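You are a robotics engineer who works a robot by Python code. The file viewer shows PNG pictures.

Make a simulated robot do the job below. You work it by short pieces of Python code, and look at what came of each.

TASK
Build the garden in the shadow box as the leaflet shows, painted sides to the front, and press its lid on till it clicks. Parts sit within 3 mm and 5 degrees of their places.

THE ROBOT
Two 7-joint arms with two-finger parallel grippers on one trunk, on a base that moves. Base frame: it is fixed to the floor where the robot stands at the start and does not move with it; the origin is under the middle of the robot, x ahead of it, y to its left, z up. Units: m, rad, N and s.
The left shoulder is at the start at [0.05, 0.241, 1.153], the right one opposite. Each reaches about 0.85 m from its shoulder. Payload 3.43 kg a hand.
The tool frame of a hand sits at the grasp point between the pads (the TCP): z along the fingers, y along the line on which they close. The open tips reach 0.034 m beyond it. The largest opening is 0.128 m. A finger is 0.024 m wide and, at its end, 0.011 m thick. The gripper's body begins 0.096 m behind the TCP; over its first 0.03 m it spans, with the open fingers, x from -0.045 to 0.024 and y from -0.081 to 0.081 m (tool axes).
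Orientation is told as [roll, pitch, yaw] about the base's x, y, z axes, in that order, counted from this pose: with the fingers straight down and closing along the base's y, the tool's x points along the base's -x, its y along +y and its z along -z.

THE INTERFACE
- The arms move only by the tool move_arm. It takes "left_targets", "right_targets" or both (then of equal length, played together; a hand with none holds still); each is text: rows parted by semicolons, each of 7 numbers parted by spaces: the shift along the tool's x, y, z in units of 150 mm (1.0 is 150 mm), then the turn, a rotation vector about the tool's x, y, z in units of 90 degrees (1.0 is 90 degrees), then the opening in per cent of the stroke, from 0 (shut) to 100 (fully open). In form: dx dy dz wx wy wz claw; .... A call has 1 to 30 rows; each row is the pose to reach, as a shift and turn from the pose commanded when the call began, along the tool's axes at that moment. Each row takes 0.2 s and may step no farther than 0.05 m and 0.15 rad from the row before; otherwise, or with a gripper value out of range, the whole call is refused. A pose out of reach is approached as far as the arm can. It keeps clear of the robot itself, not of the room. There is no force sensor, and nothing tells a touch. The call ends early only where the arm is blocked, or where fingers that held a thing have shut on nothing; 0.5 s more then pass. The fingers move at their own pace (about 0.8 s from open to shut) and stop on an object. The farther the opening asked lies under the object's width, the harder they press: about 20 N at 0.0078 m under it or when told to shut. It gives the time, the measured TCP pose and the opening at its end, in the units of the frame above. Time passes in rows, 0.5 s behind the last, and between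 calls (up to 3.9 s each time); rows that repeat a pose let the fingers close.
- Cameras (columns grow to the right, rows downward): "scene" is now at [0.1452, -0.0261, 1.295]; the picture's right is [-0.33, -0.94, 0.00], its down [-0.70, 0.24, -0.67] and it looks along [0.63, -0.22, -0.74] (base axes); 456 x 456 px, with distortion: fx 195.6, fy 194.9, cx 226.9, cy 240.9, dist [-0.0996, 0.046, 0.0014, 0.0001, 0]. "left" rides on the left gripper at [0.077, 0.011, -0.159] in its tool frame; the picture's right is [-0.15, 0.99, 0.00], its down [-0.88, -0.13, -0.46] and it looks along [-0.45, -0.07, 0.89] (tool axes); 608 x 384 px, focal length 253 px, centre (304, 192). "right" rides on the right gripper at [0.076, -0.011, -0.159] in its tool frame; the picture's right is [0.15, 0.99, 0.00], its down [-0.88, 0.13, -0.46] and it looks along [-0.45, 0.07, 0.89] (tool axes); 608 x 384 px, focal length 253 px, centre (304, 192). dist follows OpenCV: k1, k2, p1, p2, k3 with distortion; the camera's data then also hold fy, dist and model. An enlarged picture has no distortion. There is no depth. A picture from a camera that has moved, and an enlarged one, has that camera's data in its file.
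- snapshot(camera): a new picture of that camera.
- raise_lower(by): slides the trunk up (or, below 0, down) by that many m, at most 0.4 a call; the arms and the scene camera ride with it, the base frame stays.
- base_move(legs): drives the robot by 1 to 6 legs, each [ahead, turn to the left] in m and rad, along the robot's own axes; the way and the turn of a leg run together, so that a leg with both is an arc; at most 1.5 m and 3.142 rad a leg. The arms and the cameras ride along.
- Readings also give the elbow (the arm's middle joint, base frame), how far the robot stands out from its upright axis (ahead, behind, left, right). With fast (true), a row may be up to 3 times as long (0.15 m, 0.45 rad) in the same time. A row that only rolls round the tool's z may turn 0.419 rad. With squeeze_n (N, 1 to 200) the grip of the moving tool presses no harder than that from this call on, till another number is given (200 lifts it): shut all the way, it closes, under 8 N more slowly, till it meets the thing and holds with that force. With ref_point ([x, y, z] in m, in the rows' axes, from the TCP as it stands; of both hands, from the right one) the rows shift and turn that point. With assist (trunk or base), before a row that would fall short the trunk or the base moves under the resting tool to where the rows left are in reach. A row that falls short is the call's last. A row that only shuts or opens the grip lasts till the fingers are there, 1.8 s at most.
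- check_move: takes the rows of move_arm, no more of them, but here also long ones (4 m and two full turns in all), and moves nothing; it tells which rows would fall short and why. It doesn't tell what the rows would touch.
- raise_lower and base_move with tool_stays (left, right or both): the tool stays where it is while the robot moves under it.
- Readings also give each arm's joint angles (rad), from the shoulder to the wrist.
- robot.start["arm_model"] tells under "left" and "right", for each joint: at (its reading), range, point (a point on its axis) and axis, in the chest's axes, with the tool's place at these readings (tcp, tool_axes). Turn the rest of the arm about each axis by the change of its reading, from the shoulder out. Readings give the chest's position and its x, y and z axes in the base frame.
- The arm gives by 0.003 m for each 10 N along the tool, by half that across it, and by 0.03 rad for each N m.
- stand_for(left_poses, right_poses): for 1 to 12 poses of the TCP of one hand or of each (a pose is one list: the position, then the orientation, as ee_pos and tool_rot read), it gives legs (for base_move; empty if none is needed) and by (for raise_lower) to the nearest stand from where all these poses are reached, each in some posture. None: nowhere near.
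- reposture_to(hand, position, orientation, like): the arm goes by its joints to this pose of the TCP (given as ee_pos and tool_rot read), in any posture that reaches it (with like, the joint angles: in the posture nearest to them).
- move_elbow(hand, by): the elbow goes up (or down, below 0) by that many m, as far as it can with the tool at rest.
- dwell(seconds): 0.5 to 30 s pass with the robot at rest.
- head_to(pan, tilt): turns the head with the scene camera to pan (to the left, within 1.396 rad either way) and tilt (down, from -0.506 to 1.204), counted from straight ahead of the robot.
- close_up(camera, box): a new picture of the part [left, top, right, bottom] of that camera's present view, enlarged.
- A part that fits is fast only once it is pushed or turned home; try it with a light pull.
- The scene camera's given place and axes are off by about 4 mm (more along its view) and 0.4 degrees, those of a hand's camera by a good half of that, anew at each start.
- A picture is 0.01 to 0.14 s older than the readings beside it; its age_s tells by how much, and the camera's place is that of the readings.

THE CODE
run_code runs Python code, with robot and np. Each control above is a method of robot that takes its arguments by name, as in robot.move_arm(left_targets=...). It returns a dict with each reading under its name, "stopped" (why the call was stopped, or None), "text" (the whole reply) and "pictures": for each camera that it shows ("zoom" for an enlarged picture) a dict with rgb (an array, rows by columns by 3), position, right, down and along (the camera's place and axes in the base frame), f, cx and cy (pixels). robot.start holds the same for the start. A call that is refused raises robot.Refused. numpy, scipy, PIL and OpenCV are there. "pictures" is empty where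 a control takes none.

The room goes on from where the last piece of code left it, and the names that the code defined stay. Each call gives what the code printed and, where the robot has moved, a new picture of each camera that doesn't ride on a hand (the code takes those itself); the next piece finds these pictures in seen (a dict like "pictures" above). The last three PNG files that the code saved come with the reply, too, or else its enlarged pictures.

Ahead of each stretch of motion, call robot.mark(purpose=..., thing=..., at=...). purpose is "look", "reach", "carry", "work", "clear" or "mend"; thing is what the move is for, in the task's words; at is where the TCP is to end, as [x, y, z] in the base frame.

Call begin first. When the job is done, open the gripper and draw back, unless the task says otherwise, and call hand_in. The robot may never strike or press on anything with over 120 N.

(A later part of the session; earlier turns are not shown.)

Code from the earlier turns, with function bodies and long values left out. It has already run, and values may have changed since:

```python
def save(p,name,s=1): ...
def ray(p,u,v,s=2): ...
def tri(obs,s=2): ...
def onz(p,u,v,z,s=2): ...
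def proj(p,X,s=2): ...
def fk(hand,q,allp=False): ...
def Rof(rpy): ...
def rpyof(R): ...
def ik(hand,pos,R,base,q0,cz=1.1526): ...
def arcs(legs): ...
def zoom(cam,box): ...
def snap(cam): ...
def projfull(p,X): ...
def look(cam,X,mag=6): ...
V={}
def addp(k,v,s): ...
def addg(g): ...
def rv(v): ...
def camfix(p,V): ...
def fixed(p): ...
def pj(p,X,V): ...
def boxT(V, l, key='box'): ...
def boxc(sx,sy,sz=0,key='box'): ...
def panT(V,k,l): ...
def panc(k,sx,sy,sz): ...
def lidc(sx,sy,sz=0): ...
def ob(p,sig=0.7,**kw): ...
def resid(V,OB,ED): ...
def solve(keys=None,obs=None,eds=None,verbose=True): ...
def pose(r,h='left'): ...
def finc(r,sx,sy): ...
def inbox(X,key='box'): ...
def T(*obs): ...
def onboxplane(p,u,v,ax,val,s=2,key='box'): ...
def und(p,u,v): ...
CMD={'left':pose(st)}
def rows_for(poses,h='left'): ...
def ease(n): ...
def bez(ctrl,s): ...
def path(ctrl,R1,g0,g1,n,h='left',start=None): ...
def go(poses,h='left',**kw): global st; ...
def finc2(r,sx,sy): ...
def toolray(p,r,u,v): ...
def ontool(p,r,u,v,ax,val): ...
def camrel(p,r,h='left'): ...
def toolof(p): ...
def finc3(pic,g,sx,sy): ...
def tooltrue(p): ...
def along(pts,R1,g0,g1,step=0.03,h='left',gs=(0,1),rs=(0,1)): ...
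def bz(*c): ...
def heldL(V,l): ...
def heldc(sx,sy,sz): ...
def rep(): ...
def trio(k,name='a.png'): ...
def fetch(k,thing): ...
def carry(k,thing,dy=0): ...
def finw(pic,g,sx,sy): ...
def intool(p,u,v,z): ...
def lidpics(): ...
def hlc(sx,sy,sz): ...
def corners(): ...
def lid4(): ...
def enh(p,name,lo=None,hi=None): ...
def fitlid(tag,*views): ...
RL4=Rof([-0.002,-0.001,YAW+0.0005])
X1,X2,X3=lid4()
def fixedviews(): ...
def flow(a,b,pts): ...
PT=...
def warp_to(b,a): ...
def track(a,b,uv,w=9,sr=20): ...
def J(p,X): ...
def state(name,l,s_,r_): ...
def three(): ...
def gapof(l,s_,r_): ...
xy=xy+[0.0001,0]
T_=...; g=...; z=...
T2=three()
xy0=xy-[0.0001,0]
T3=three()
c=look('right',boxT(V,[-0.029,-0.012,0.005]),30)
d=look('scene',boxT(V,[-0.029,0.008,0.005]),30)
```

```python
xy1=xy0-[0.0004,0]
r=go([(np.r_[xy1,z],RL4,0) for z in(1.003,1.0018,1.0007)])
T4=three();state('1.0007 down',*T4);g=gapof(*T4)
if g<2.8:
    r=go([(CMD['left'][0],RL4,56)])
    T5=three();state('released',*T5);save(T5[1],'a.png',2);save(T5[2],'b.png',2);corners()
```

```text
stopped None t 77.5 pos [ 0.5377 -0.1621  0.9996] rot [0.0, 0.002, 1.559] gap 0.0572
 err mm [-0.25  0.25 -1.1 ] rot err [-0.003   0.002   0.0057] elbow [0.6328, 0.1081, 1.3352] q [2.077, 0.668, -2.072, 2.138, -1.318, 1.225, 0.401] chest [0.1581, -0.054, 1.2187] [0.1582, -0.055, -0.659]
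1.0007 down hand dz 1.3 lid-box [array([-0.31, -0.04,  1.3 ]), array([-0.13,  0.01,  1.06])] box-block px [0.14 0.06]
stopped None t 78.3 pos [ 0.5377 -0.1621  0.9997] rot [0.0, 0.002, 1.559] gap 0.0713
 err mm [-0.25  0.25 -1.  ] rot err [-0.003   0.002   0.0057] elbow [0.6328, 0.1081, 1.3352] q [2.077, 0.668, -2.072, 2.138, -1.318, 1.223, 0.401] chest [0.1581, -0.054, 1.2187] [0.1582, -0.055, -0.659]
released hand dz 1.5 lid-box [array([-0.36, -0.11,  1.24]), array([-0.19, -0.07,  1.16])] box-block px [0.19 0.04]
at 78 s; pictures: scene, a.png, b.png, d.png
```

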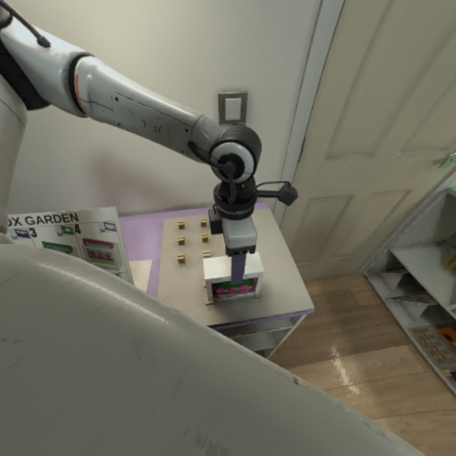

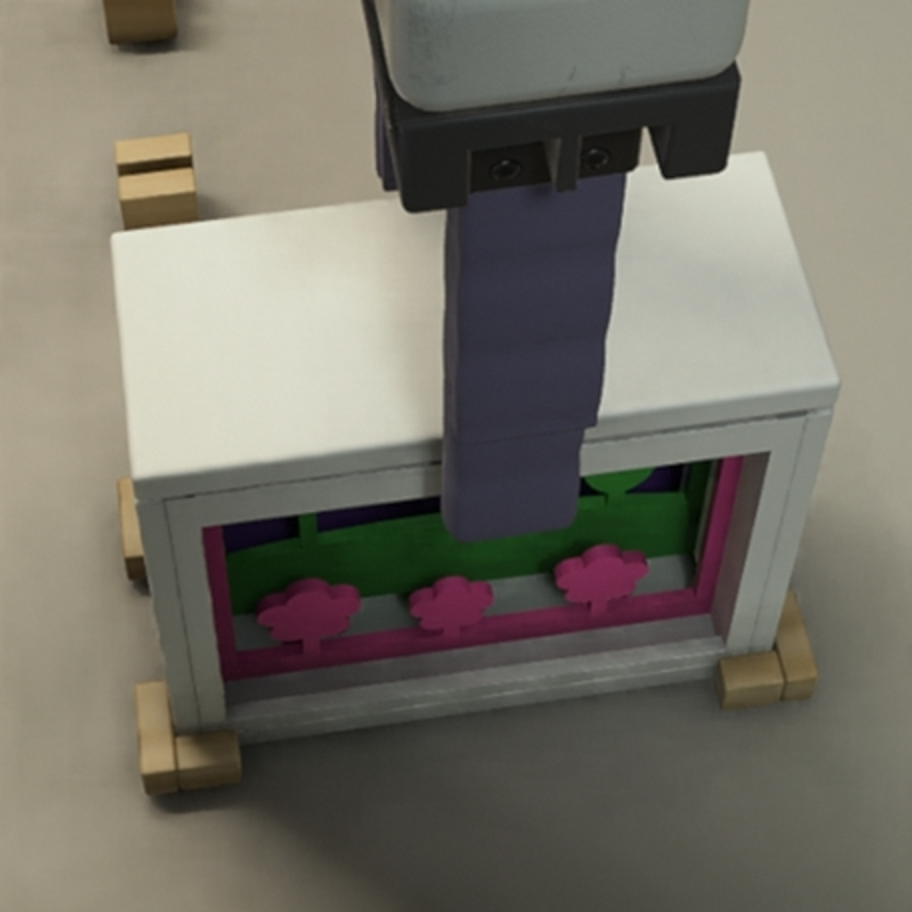

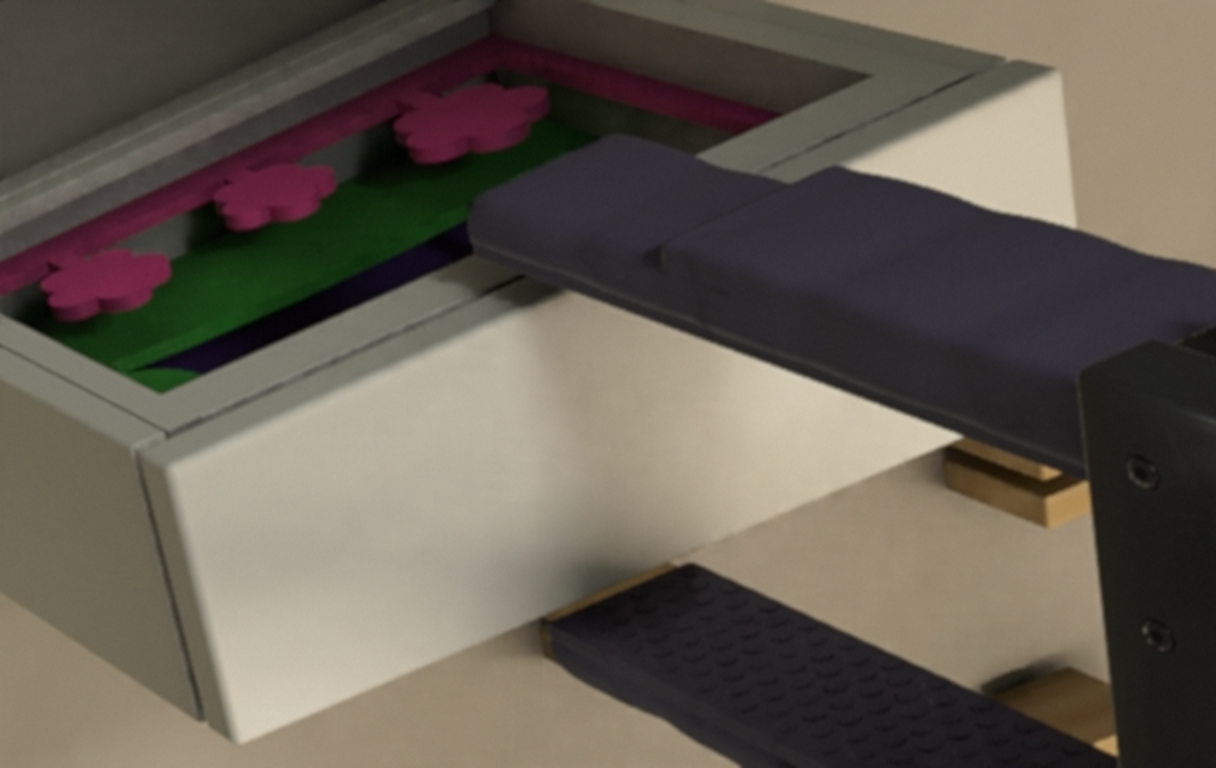

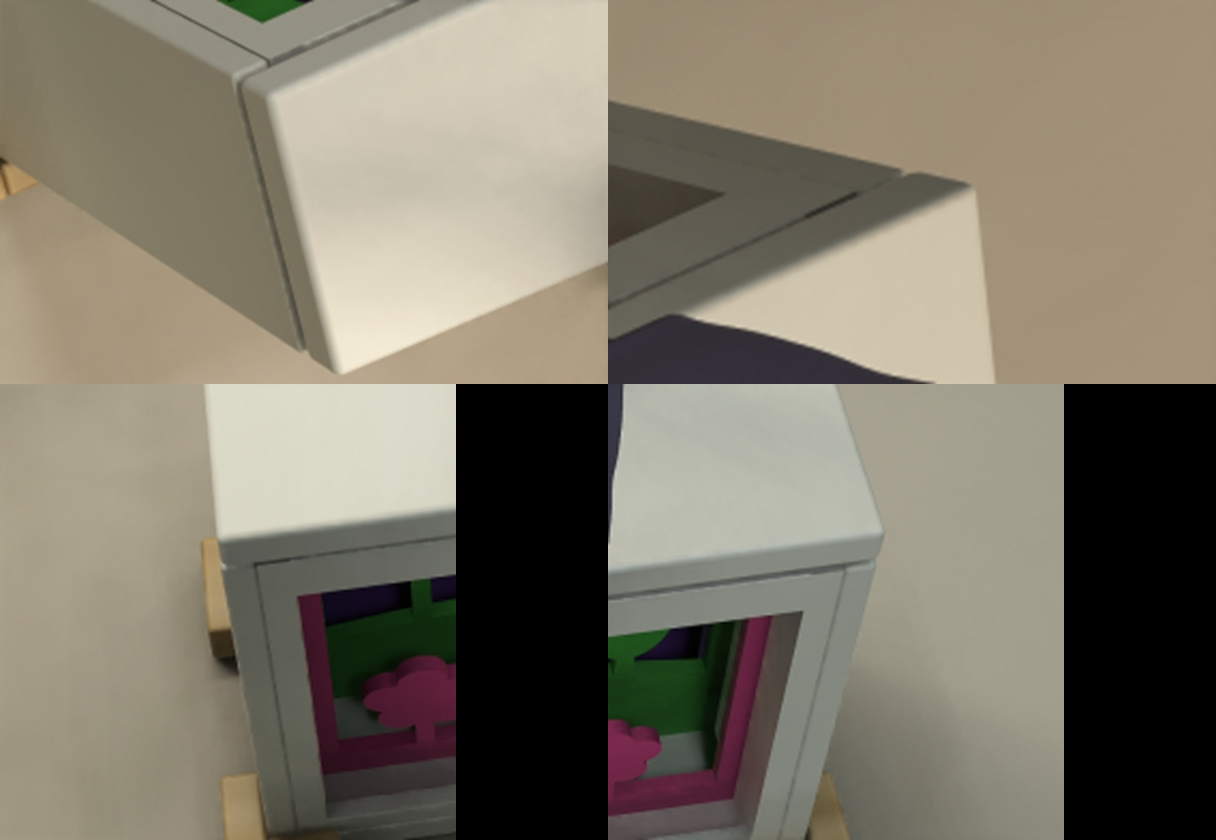

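```python
robot.mark(purpose='work',thing='lid',at=[float(xy1[0]),float(xy1[1]),1.007])
r=go([(np.r_[xy1,z],RL4,g) for z,g in((1.006,56),(1.014,56),(1.017,42),(1.017,28),(1.015,18),(1.011,18),(1.007,18),(1.0035,18),(1.000,18),(0.997,18))])
T6=three();state('pressed',*T6);save(T6[1],'a.png',2);save(T6[2],'b.png',2)
```

```text
stopped None t 81.0 pos [ 0.5386 -0.1615  1.0093] rot [-0.002, 0.001, 1.551] gap 0.0233
 err mm [ 0.65  0.85 12.3 ] rot err [-0.002   0.     -0.0023] elbow [0.6348, 0.1071, 1.3377] q [2.096, 0.665, -2.07, 2.131, -1.293, 1.234, 0.382] chest [0.1564, -0.0537, 1.2171] [0.1582, -0.055, -0.659]
pressed hand dz 8.92 lid-box [array([ 0.02, -0.09, -0.17]), array([-0.01,  0.15, -0.2 ])] box-block px [ 0.84 -0.06]
at 81 s; pictures: scene, a.png, b.png
```

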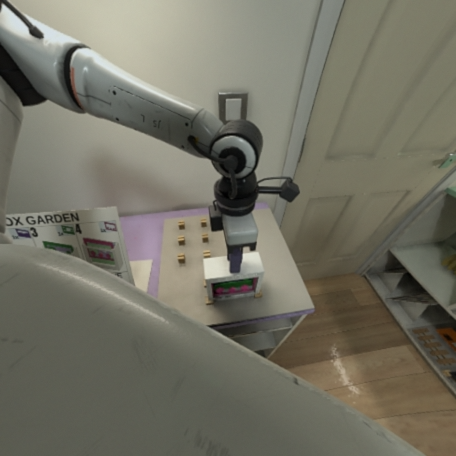

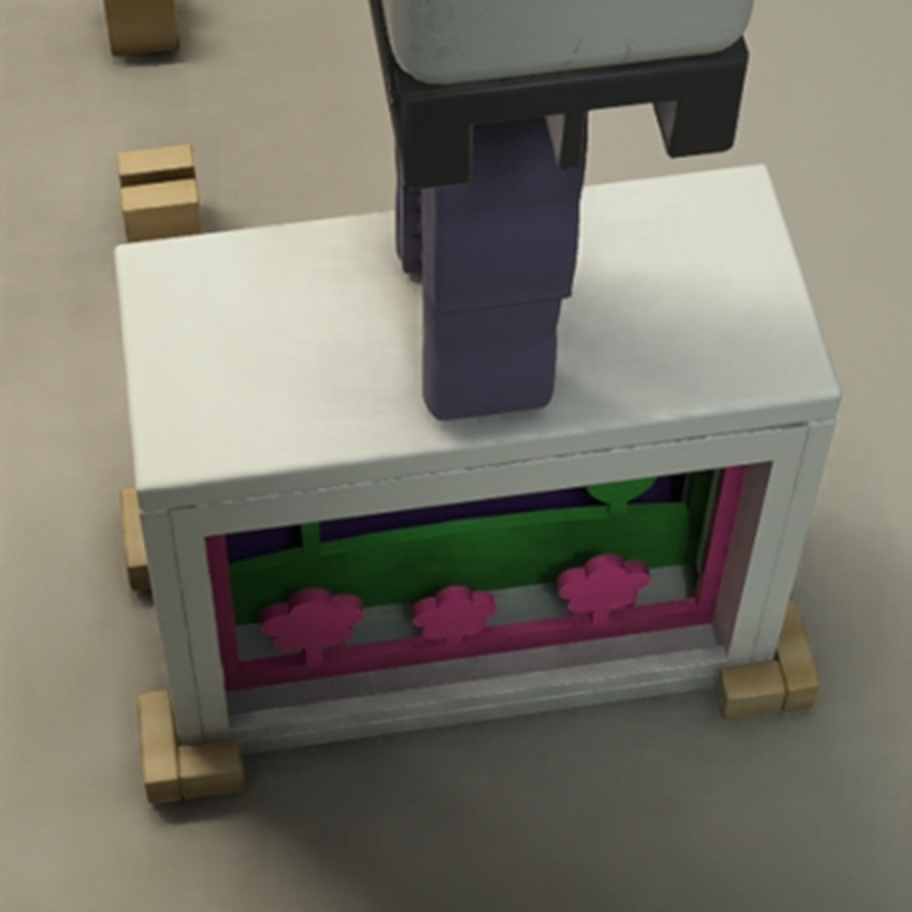

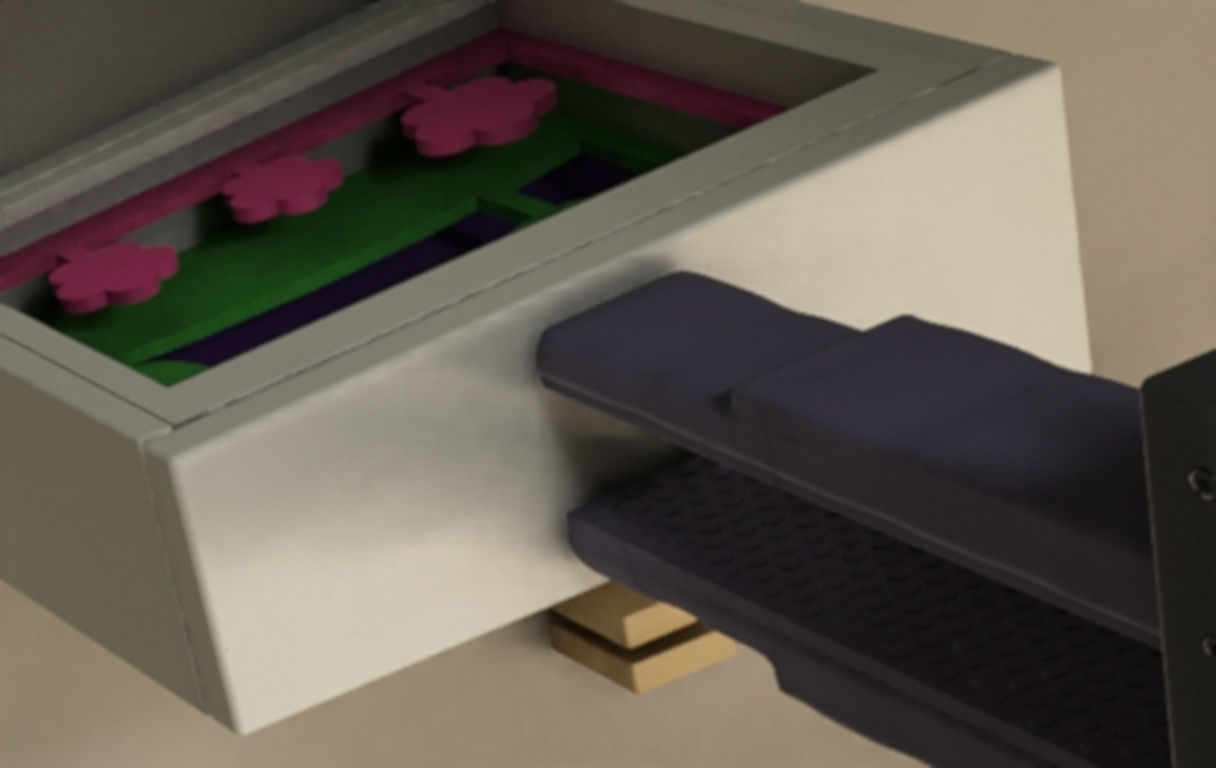

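```python
robot.mark(purpose='clear',thing='lid',at=[float(xy1[0]),float(xy1[1]),1.016])
r=go([(np.r_[xy1,z],RL4,g) for z,g in((1.001,18),(1.006,18),(1.011,18),(1.016,18))])
T7=three();state('free',*T7);save(T7[1],'a.png',2);save(T7[2],'b.png',2);corners()
```

```text
stopped None t 82.1 pos [ 0.5373 -0.161   1.0155] rot [0.0, 0.003, 1.551] gap 0.0233
 err mm [-0.65  1.35 -0.5 ] rot err [-0.004   0.0021 -0.0023] elbow [0.6294, 0.1142, 1.3407] q [2.112, 0.674, -2.053, 2.133, -1.272, 1.253, 0.375] chest [0.159, -0.0543, 1.2167] [0.1582, -0.0551, -0.659]
free hand dz 17.92 lid-box [array([ 0.12,  0.05, -0.28]), array([ 0.08,  0.01, -0.  ])] box-block px [ 0.57 -0.19]
at 82 s; pictures: scene, a.png, b.png, d.png
```

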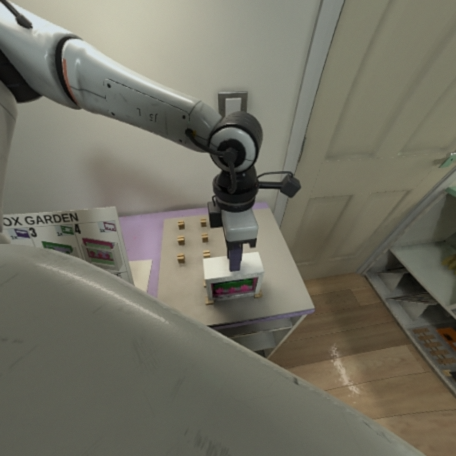

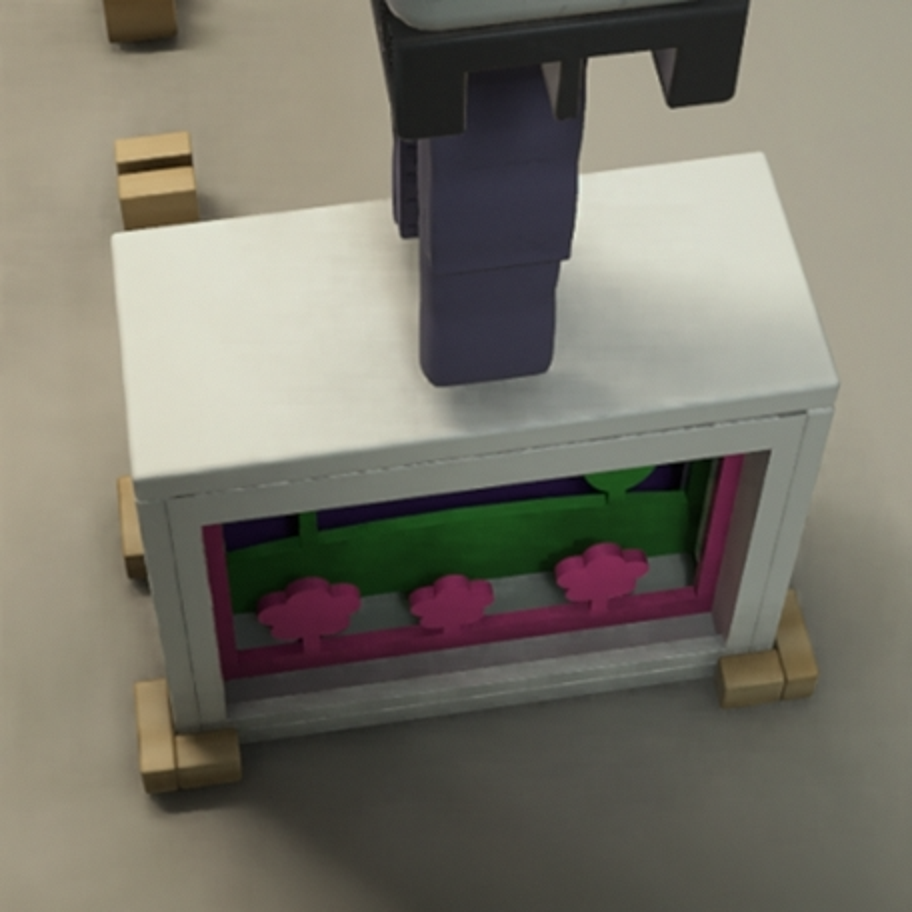

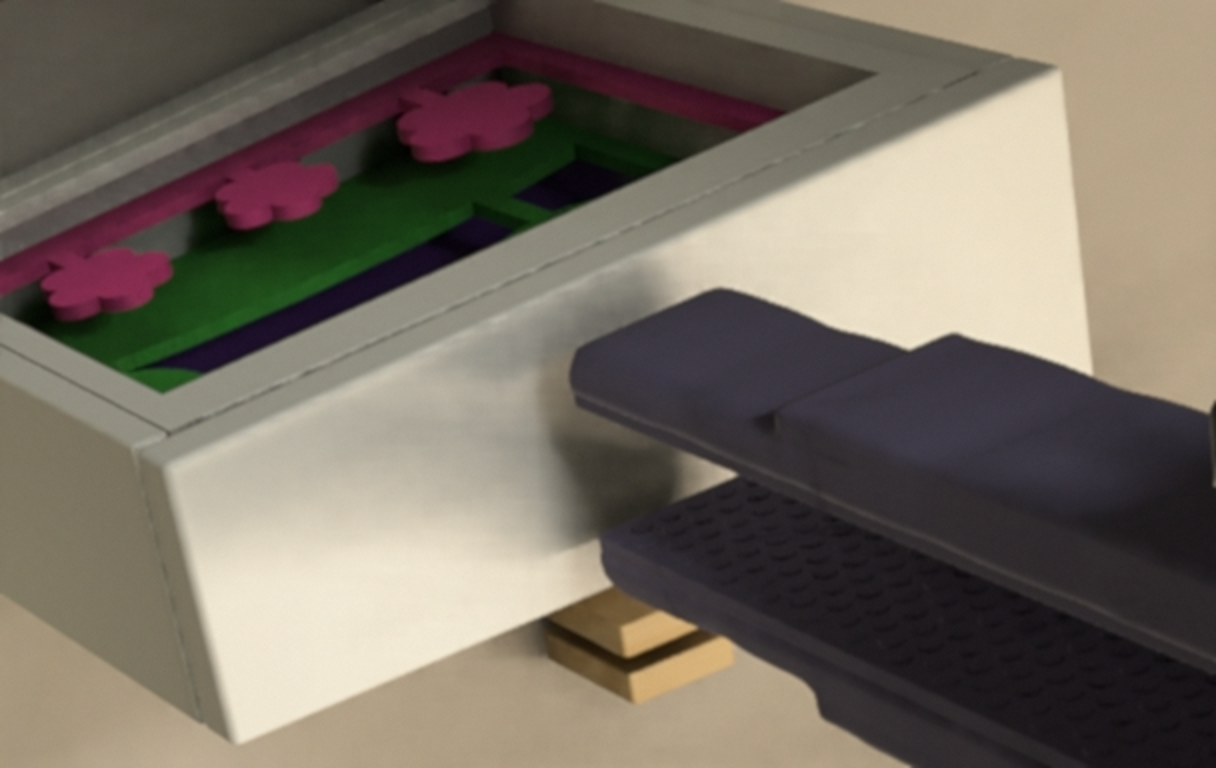

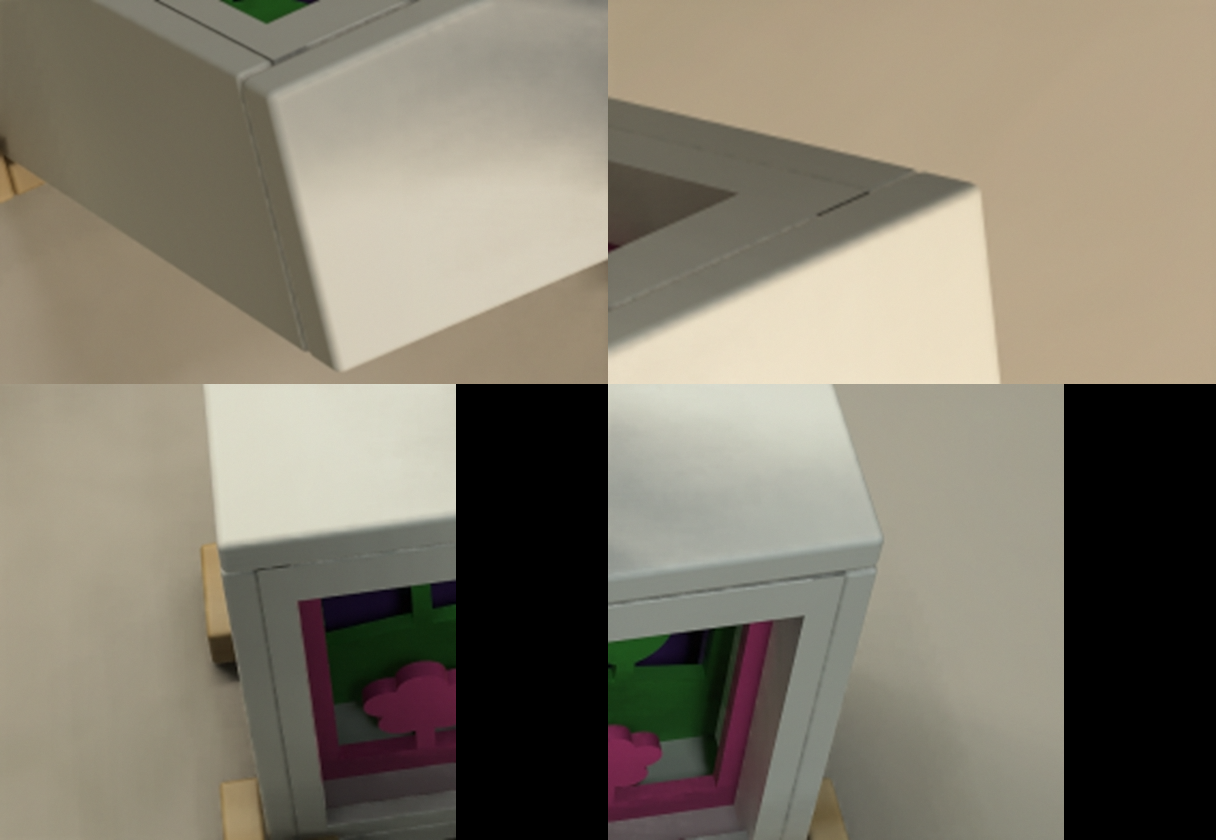

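```python
xy2=np.array([0.5384,-0.1625])
robot.mark(purpose='work',thing='lid',at=[float(xy2[0]),float(xy2[1]),1.005])
r=go([(np.r_[xy2,z],RL4,g) for z,g in((1.016,36),(1.015,54),(1.013,54),(1.008,54),(1.0025,50),(1.0025,0))],squeeze_n=3)
T8=three();state('pinched',*T8)
r=go([(np.r_[xy2,z],RL4,0) for z in(1.0033,1.0042,1.005)])
T9=three();state('pulled',*T9);save(T9[1],'a.png',2);save(T9[2],'b.png',2);corners()
```

```text
stopped None t 85.6 pos [ 0.5377 -0.1612  1.0023] rot [0.001, 0.003, 1.55] gap 0.0578
 err mm [-0.7  1.3 -0.2] rot err [-0.0039  0.0031 -0.0033] elbow [0.6346, 0.1069, 1.3336] q [2.082, 0.668, -2.07, 2.135, -1.309, 1.229, 0.389] chest [0.1591, -0.0543, 1.2168] [0.1582, -0.055, -0.659]
pinched hand dz 3.34 lid-box [array([ 0.04,  0.03, -0.08]), array([ 0.04, -0.  ,  0.09])] box-block px [ 0.45 -0.08]
stopped None t 86.5 pos [ 0.5385 -0.1618  1.0046] rot [0.001, 0.003, 1.55] gap 0.0578
 err mm [ 0.1  0.7 -0.4] rot err [-0.0039  0.0031 -0.0033] elbow [0.6367, 0.1082, 1.335] q [2.086, 0.67, -2.068, 2.135, -1.306, 1.232, 0.387] chest [0.1593, -0.0544, 1.2168] [0.1582, -0.055, -0.659]
pulled hand dz 4.49 lid-box [array([0.04, 0.08, 0.25]), array([ 0.24, -0.32, -0.17])] box-block px [-0.57 -2.07]
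at 87 s; pictures: scene, a.png, b.png, d.png
```

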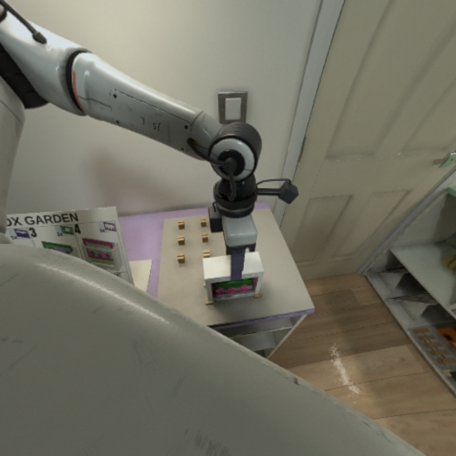

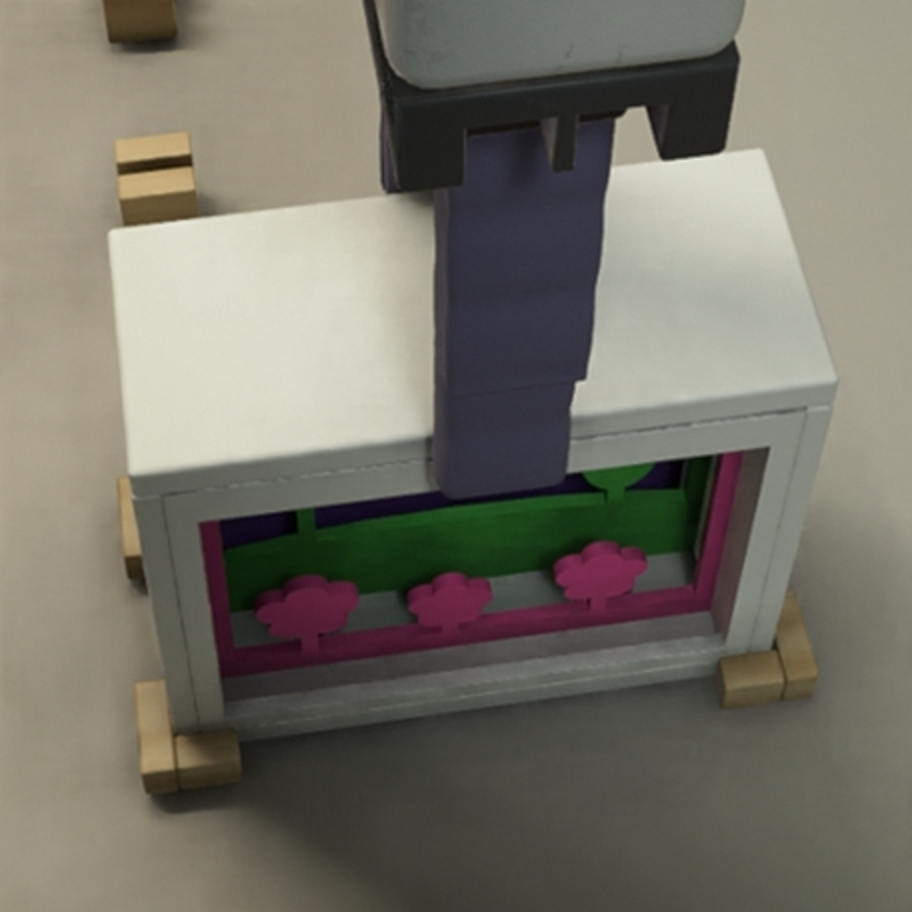

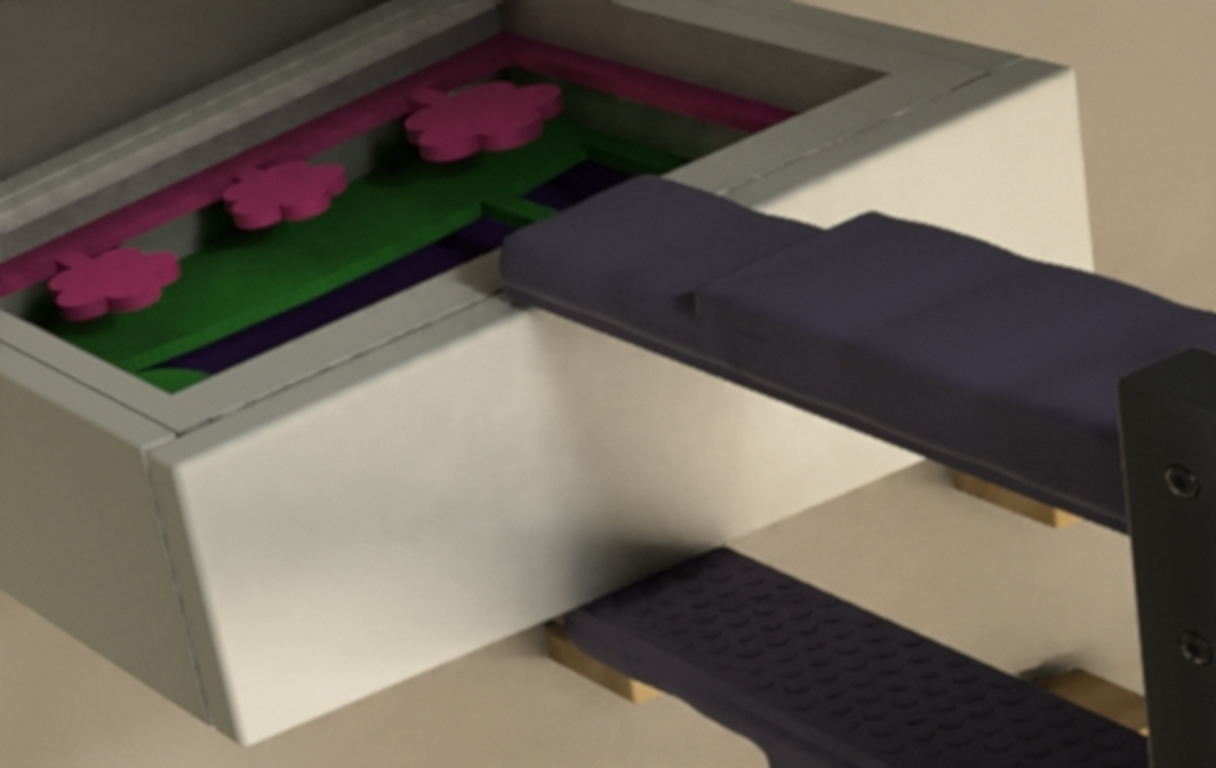

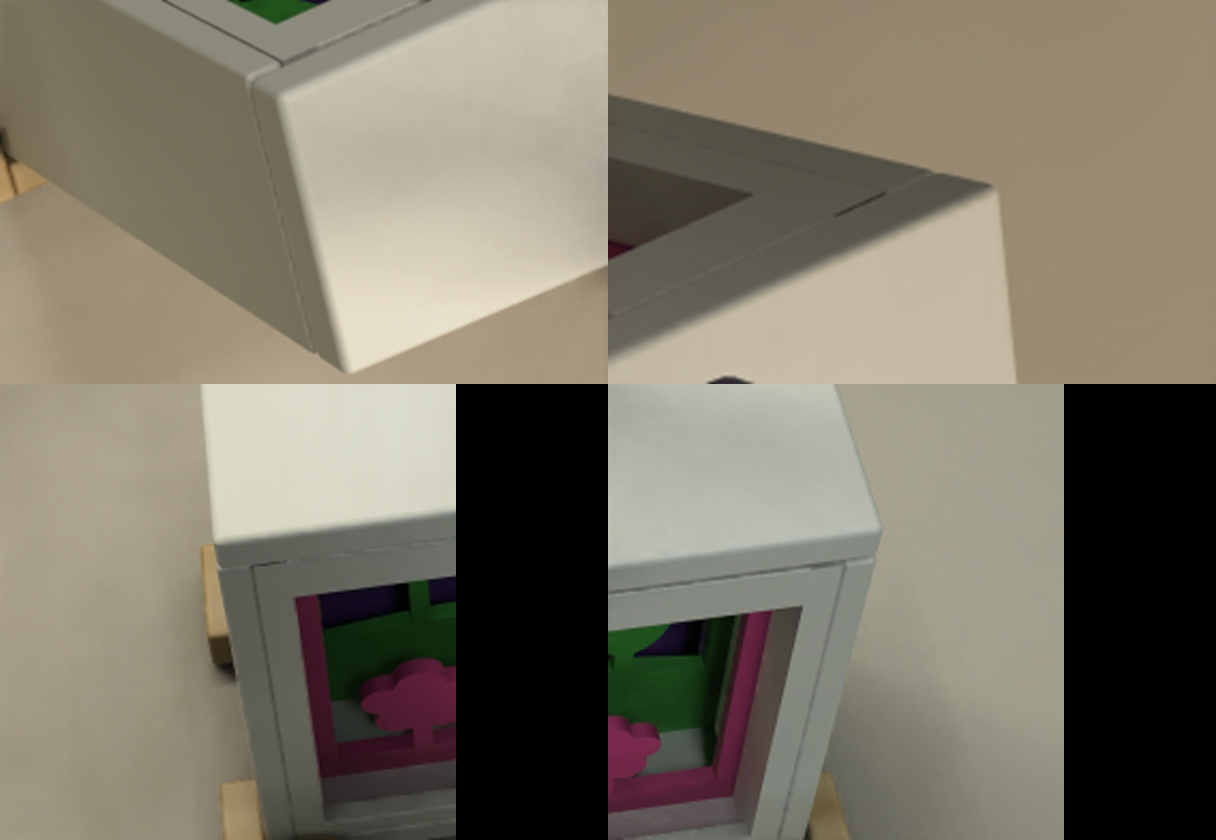

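```python
robot.mark(purpose='clear',thing='shadow box',at=[0.54,-0.16,1.12])
pp=[(np.r_[xy2,1.0035],RL4,0),(np.r_[xy2,1.0021],RL4,0),(np.r_[xy2,1.0021],RL4,62)]
pp+=[(np.r_[xy2,z],RL4,g) for z,g in((1.010,64),(1.026,72),(1.05,82),(1.078,92),(1.103,100),(1.12,100))]
r=go(pp)
Z_=three();print('gap',gapof(*Z_))
f1=look('scene',boxT(V,[0,0,-0.04]),5.5);f2=look('right',boxT(V,[0,0,-0.04]),4.5)
save(f1,'a.png',2);save(f2,'b.png',2)
print('box-block',(track(X2,Z_[1],(201,526))+track(X2,Z_[1],(769,450)))/2-(track(X2,Z_[1],(147,790))+track(X2,Z_[1],(815,695)))/2)
```

```text
stopped None t 89.1 pos [ 0.5378 -0.1622  1.1211] rot [0.0, -0.004, 1.557] gap 0.1278
 err mm [-0.6  0.3  1.1] rot err [0.003  0.002  0.0037] elbow [0.6094, 0.1268, 1.3804] q [2.29, 0.679, -1.925, 2.021, -1.025, 1.464, 0.286] chest [0.1592, -0.0544, 1.2165] [0.1582, -0.055, -0.659]
gap 0.019750982385313042
box-block [ 0.2396 -0.0386]
at 89 s; pictures: scene, a.png, b.png
```

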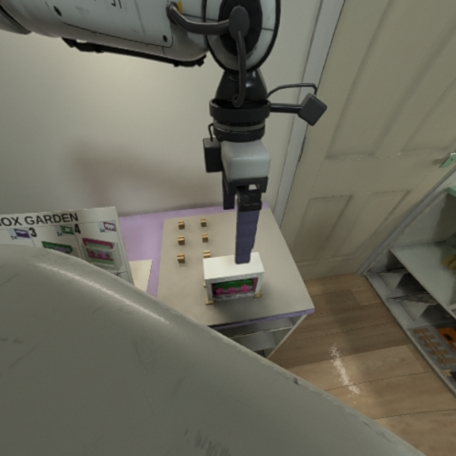

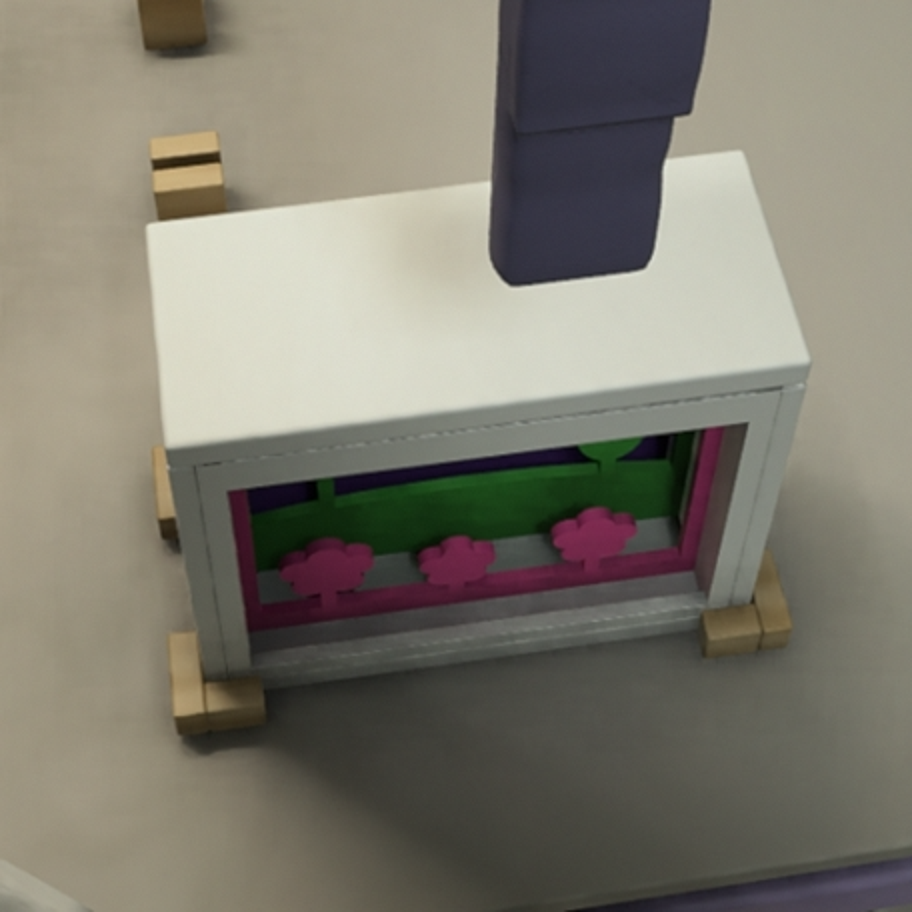

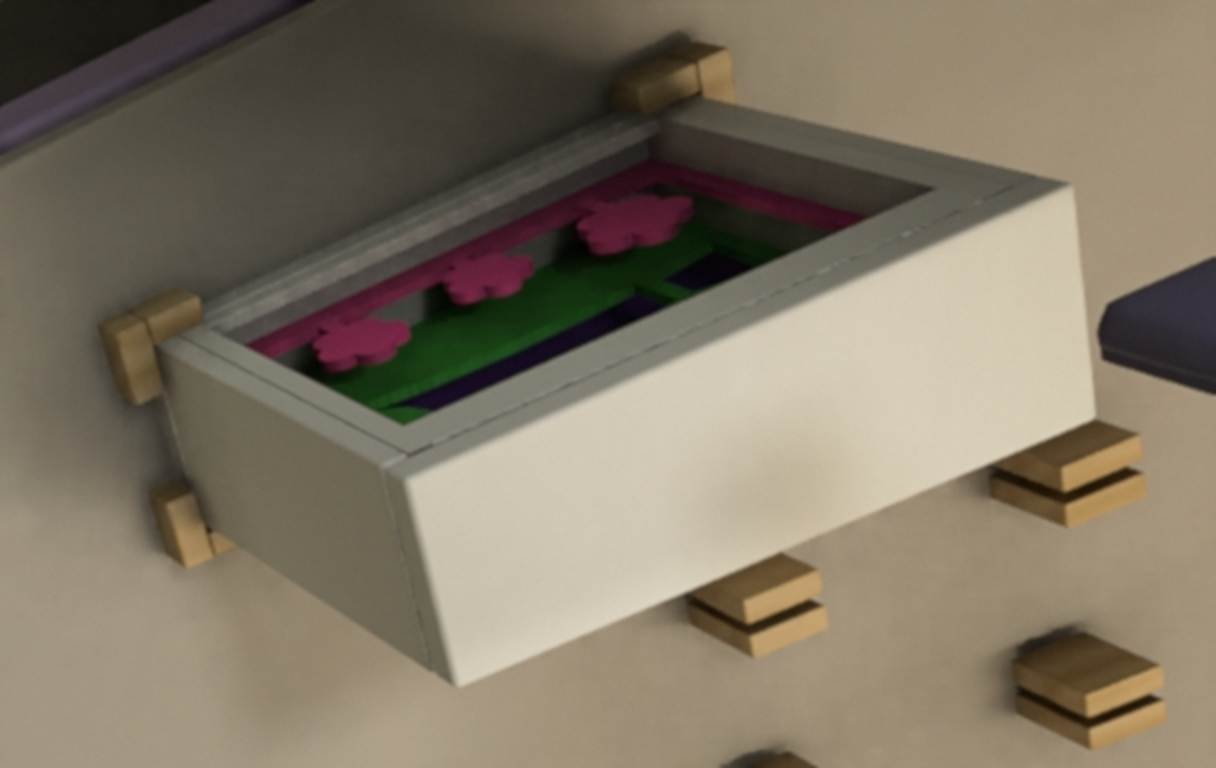

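Request:
hand_in()

```text
Handed in.
```

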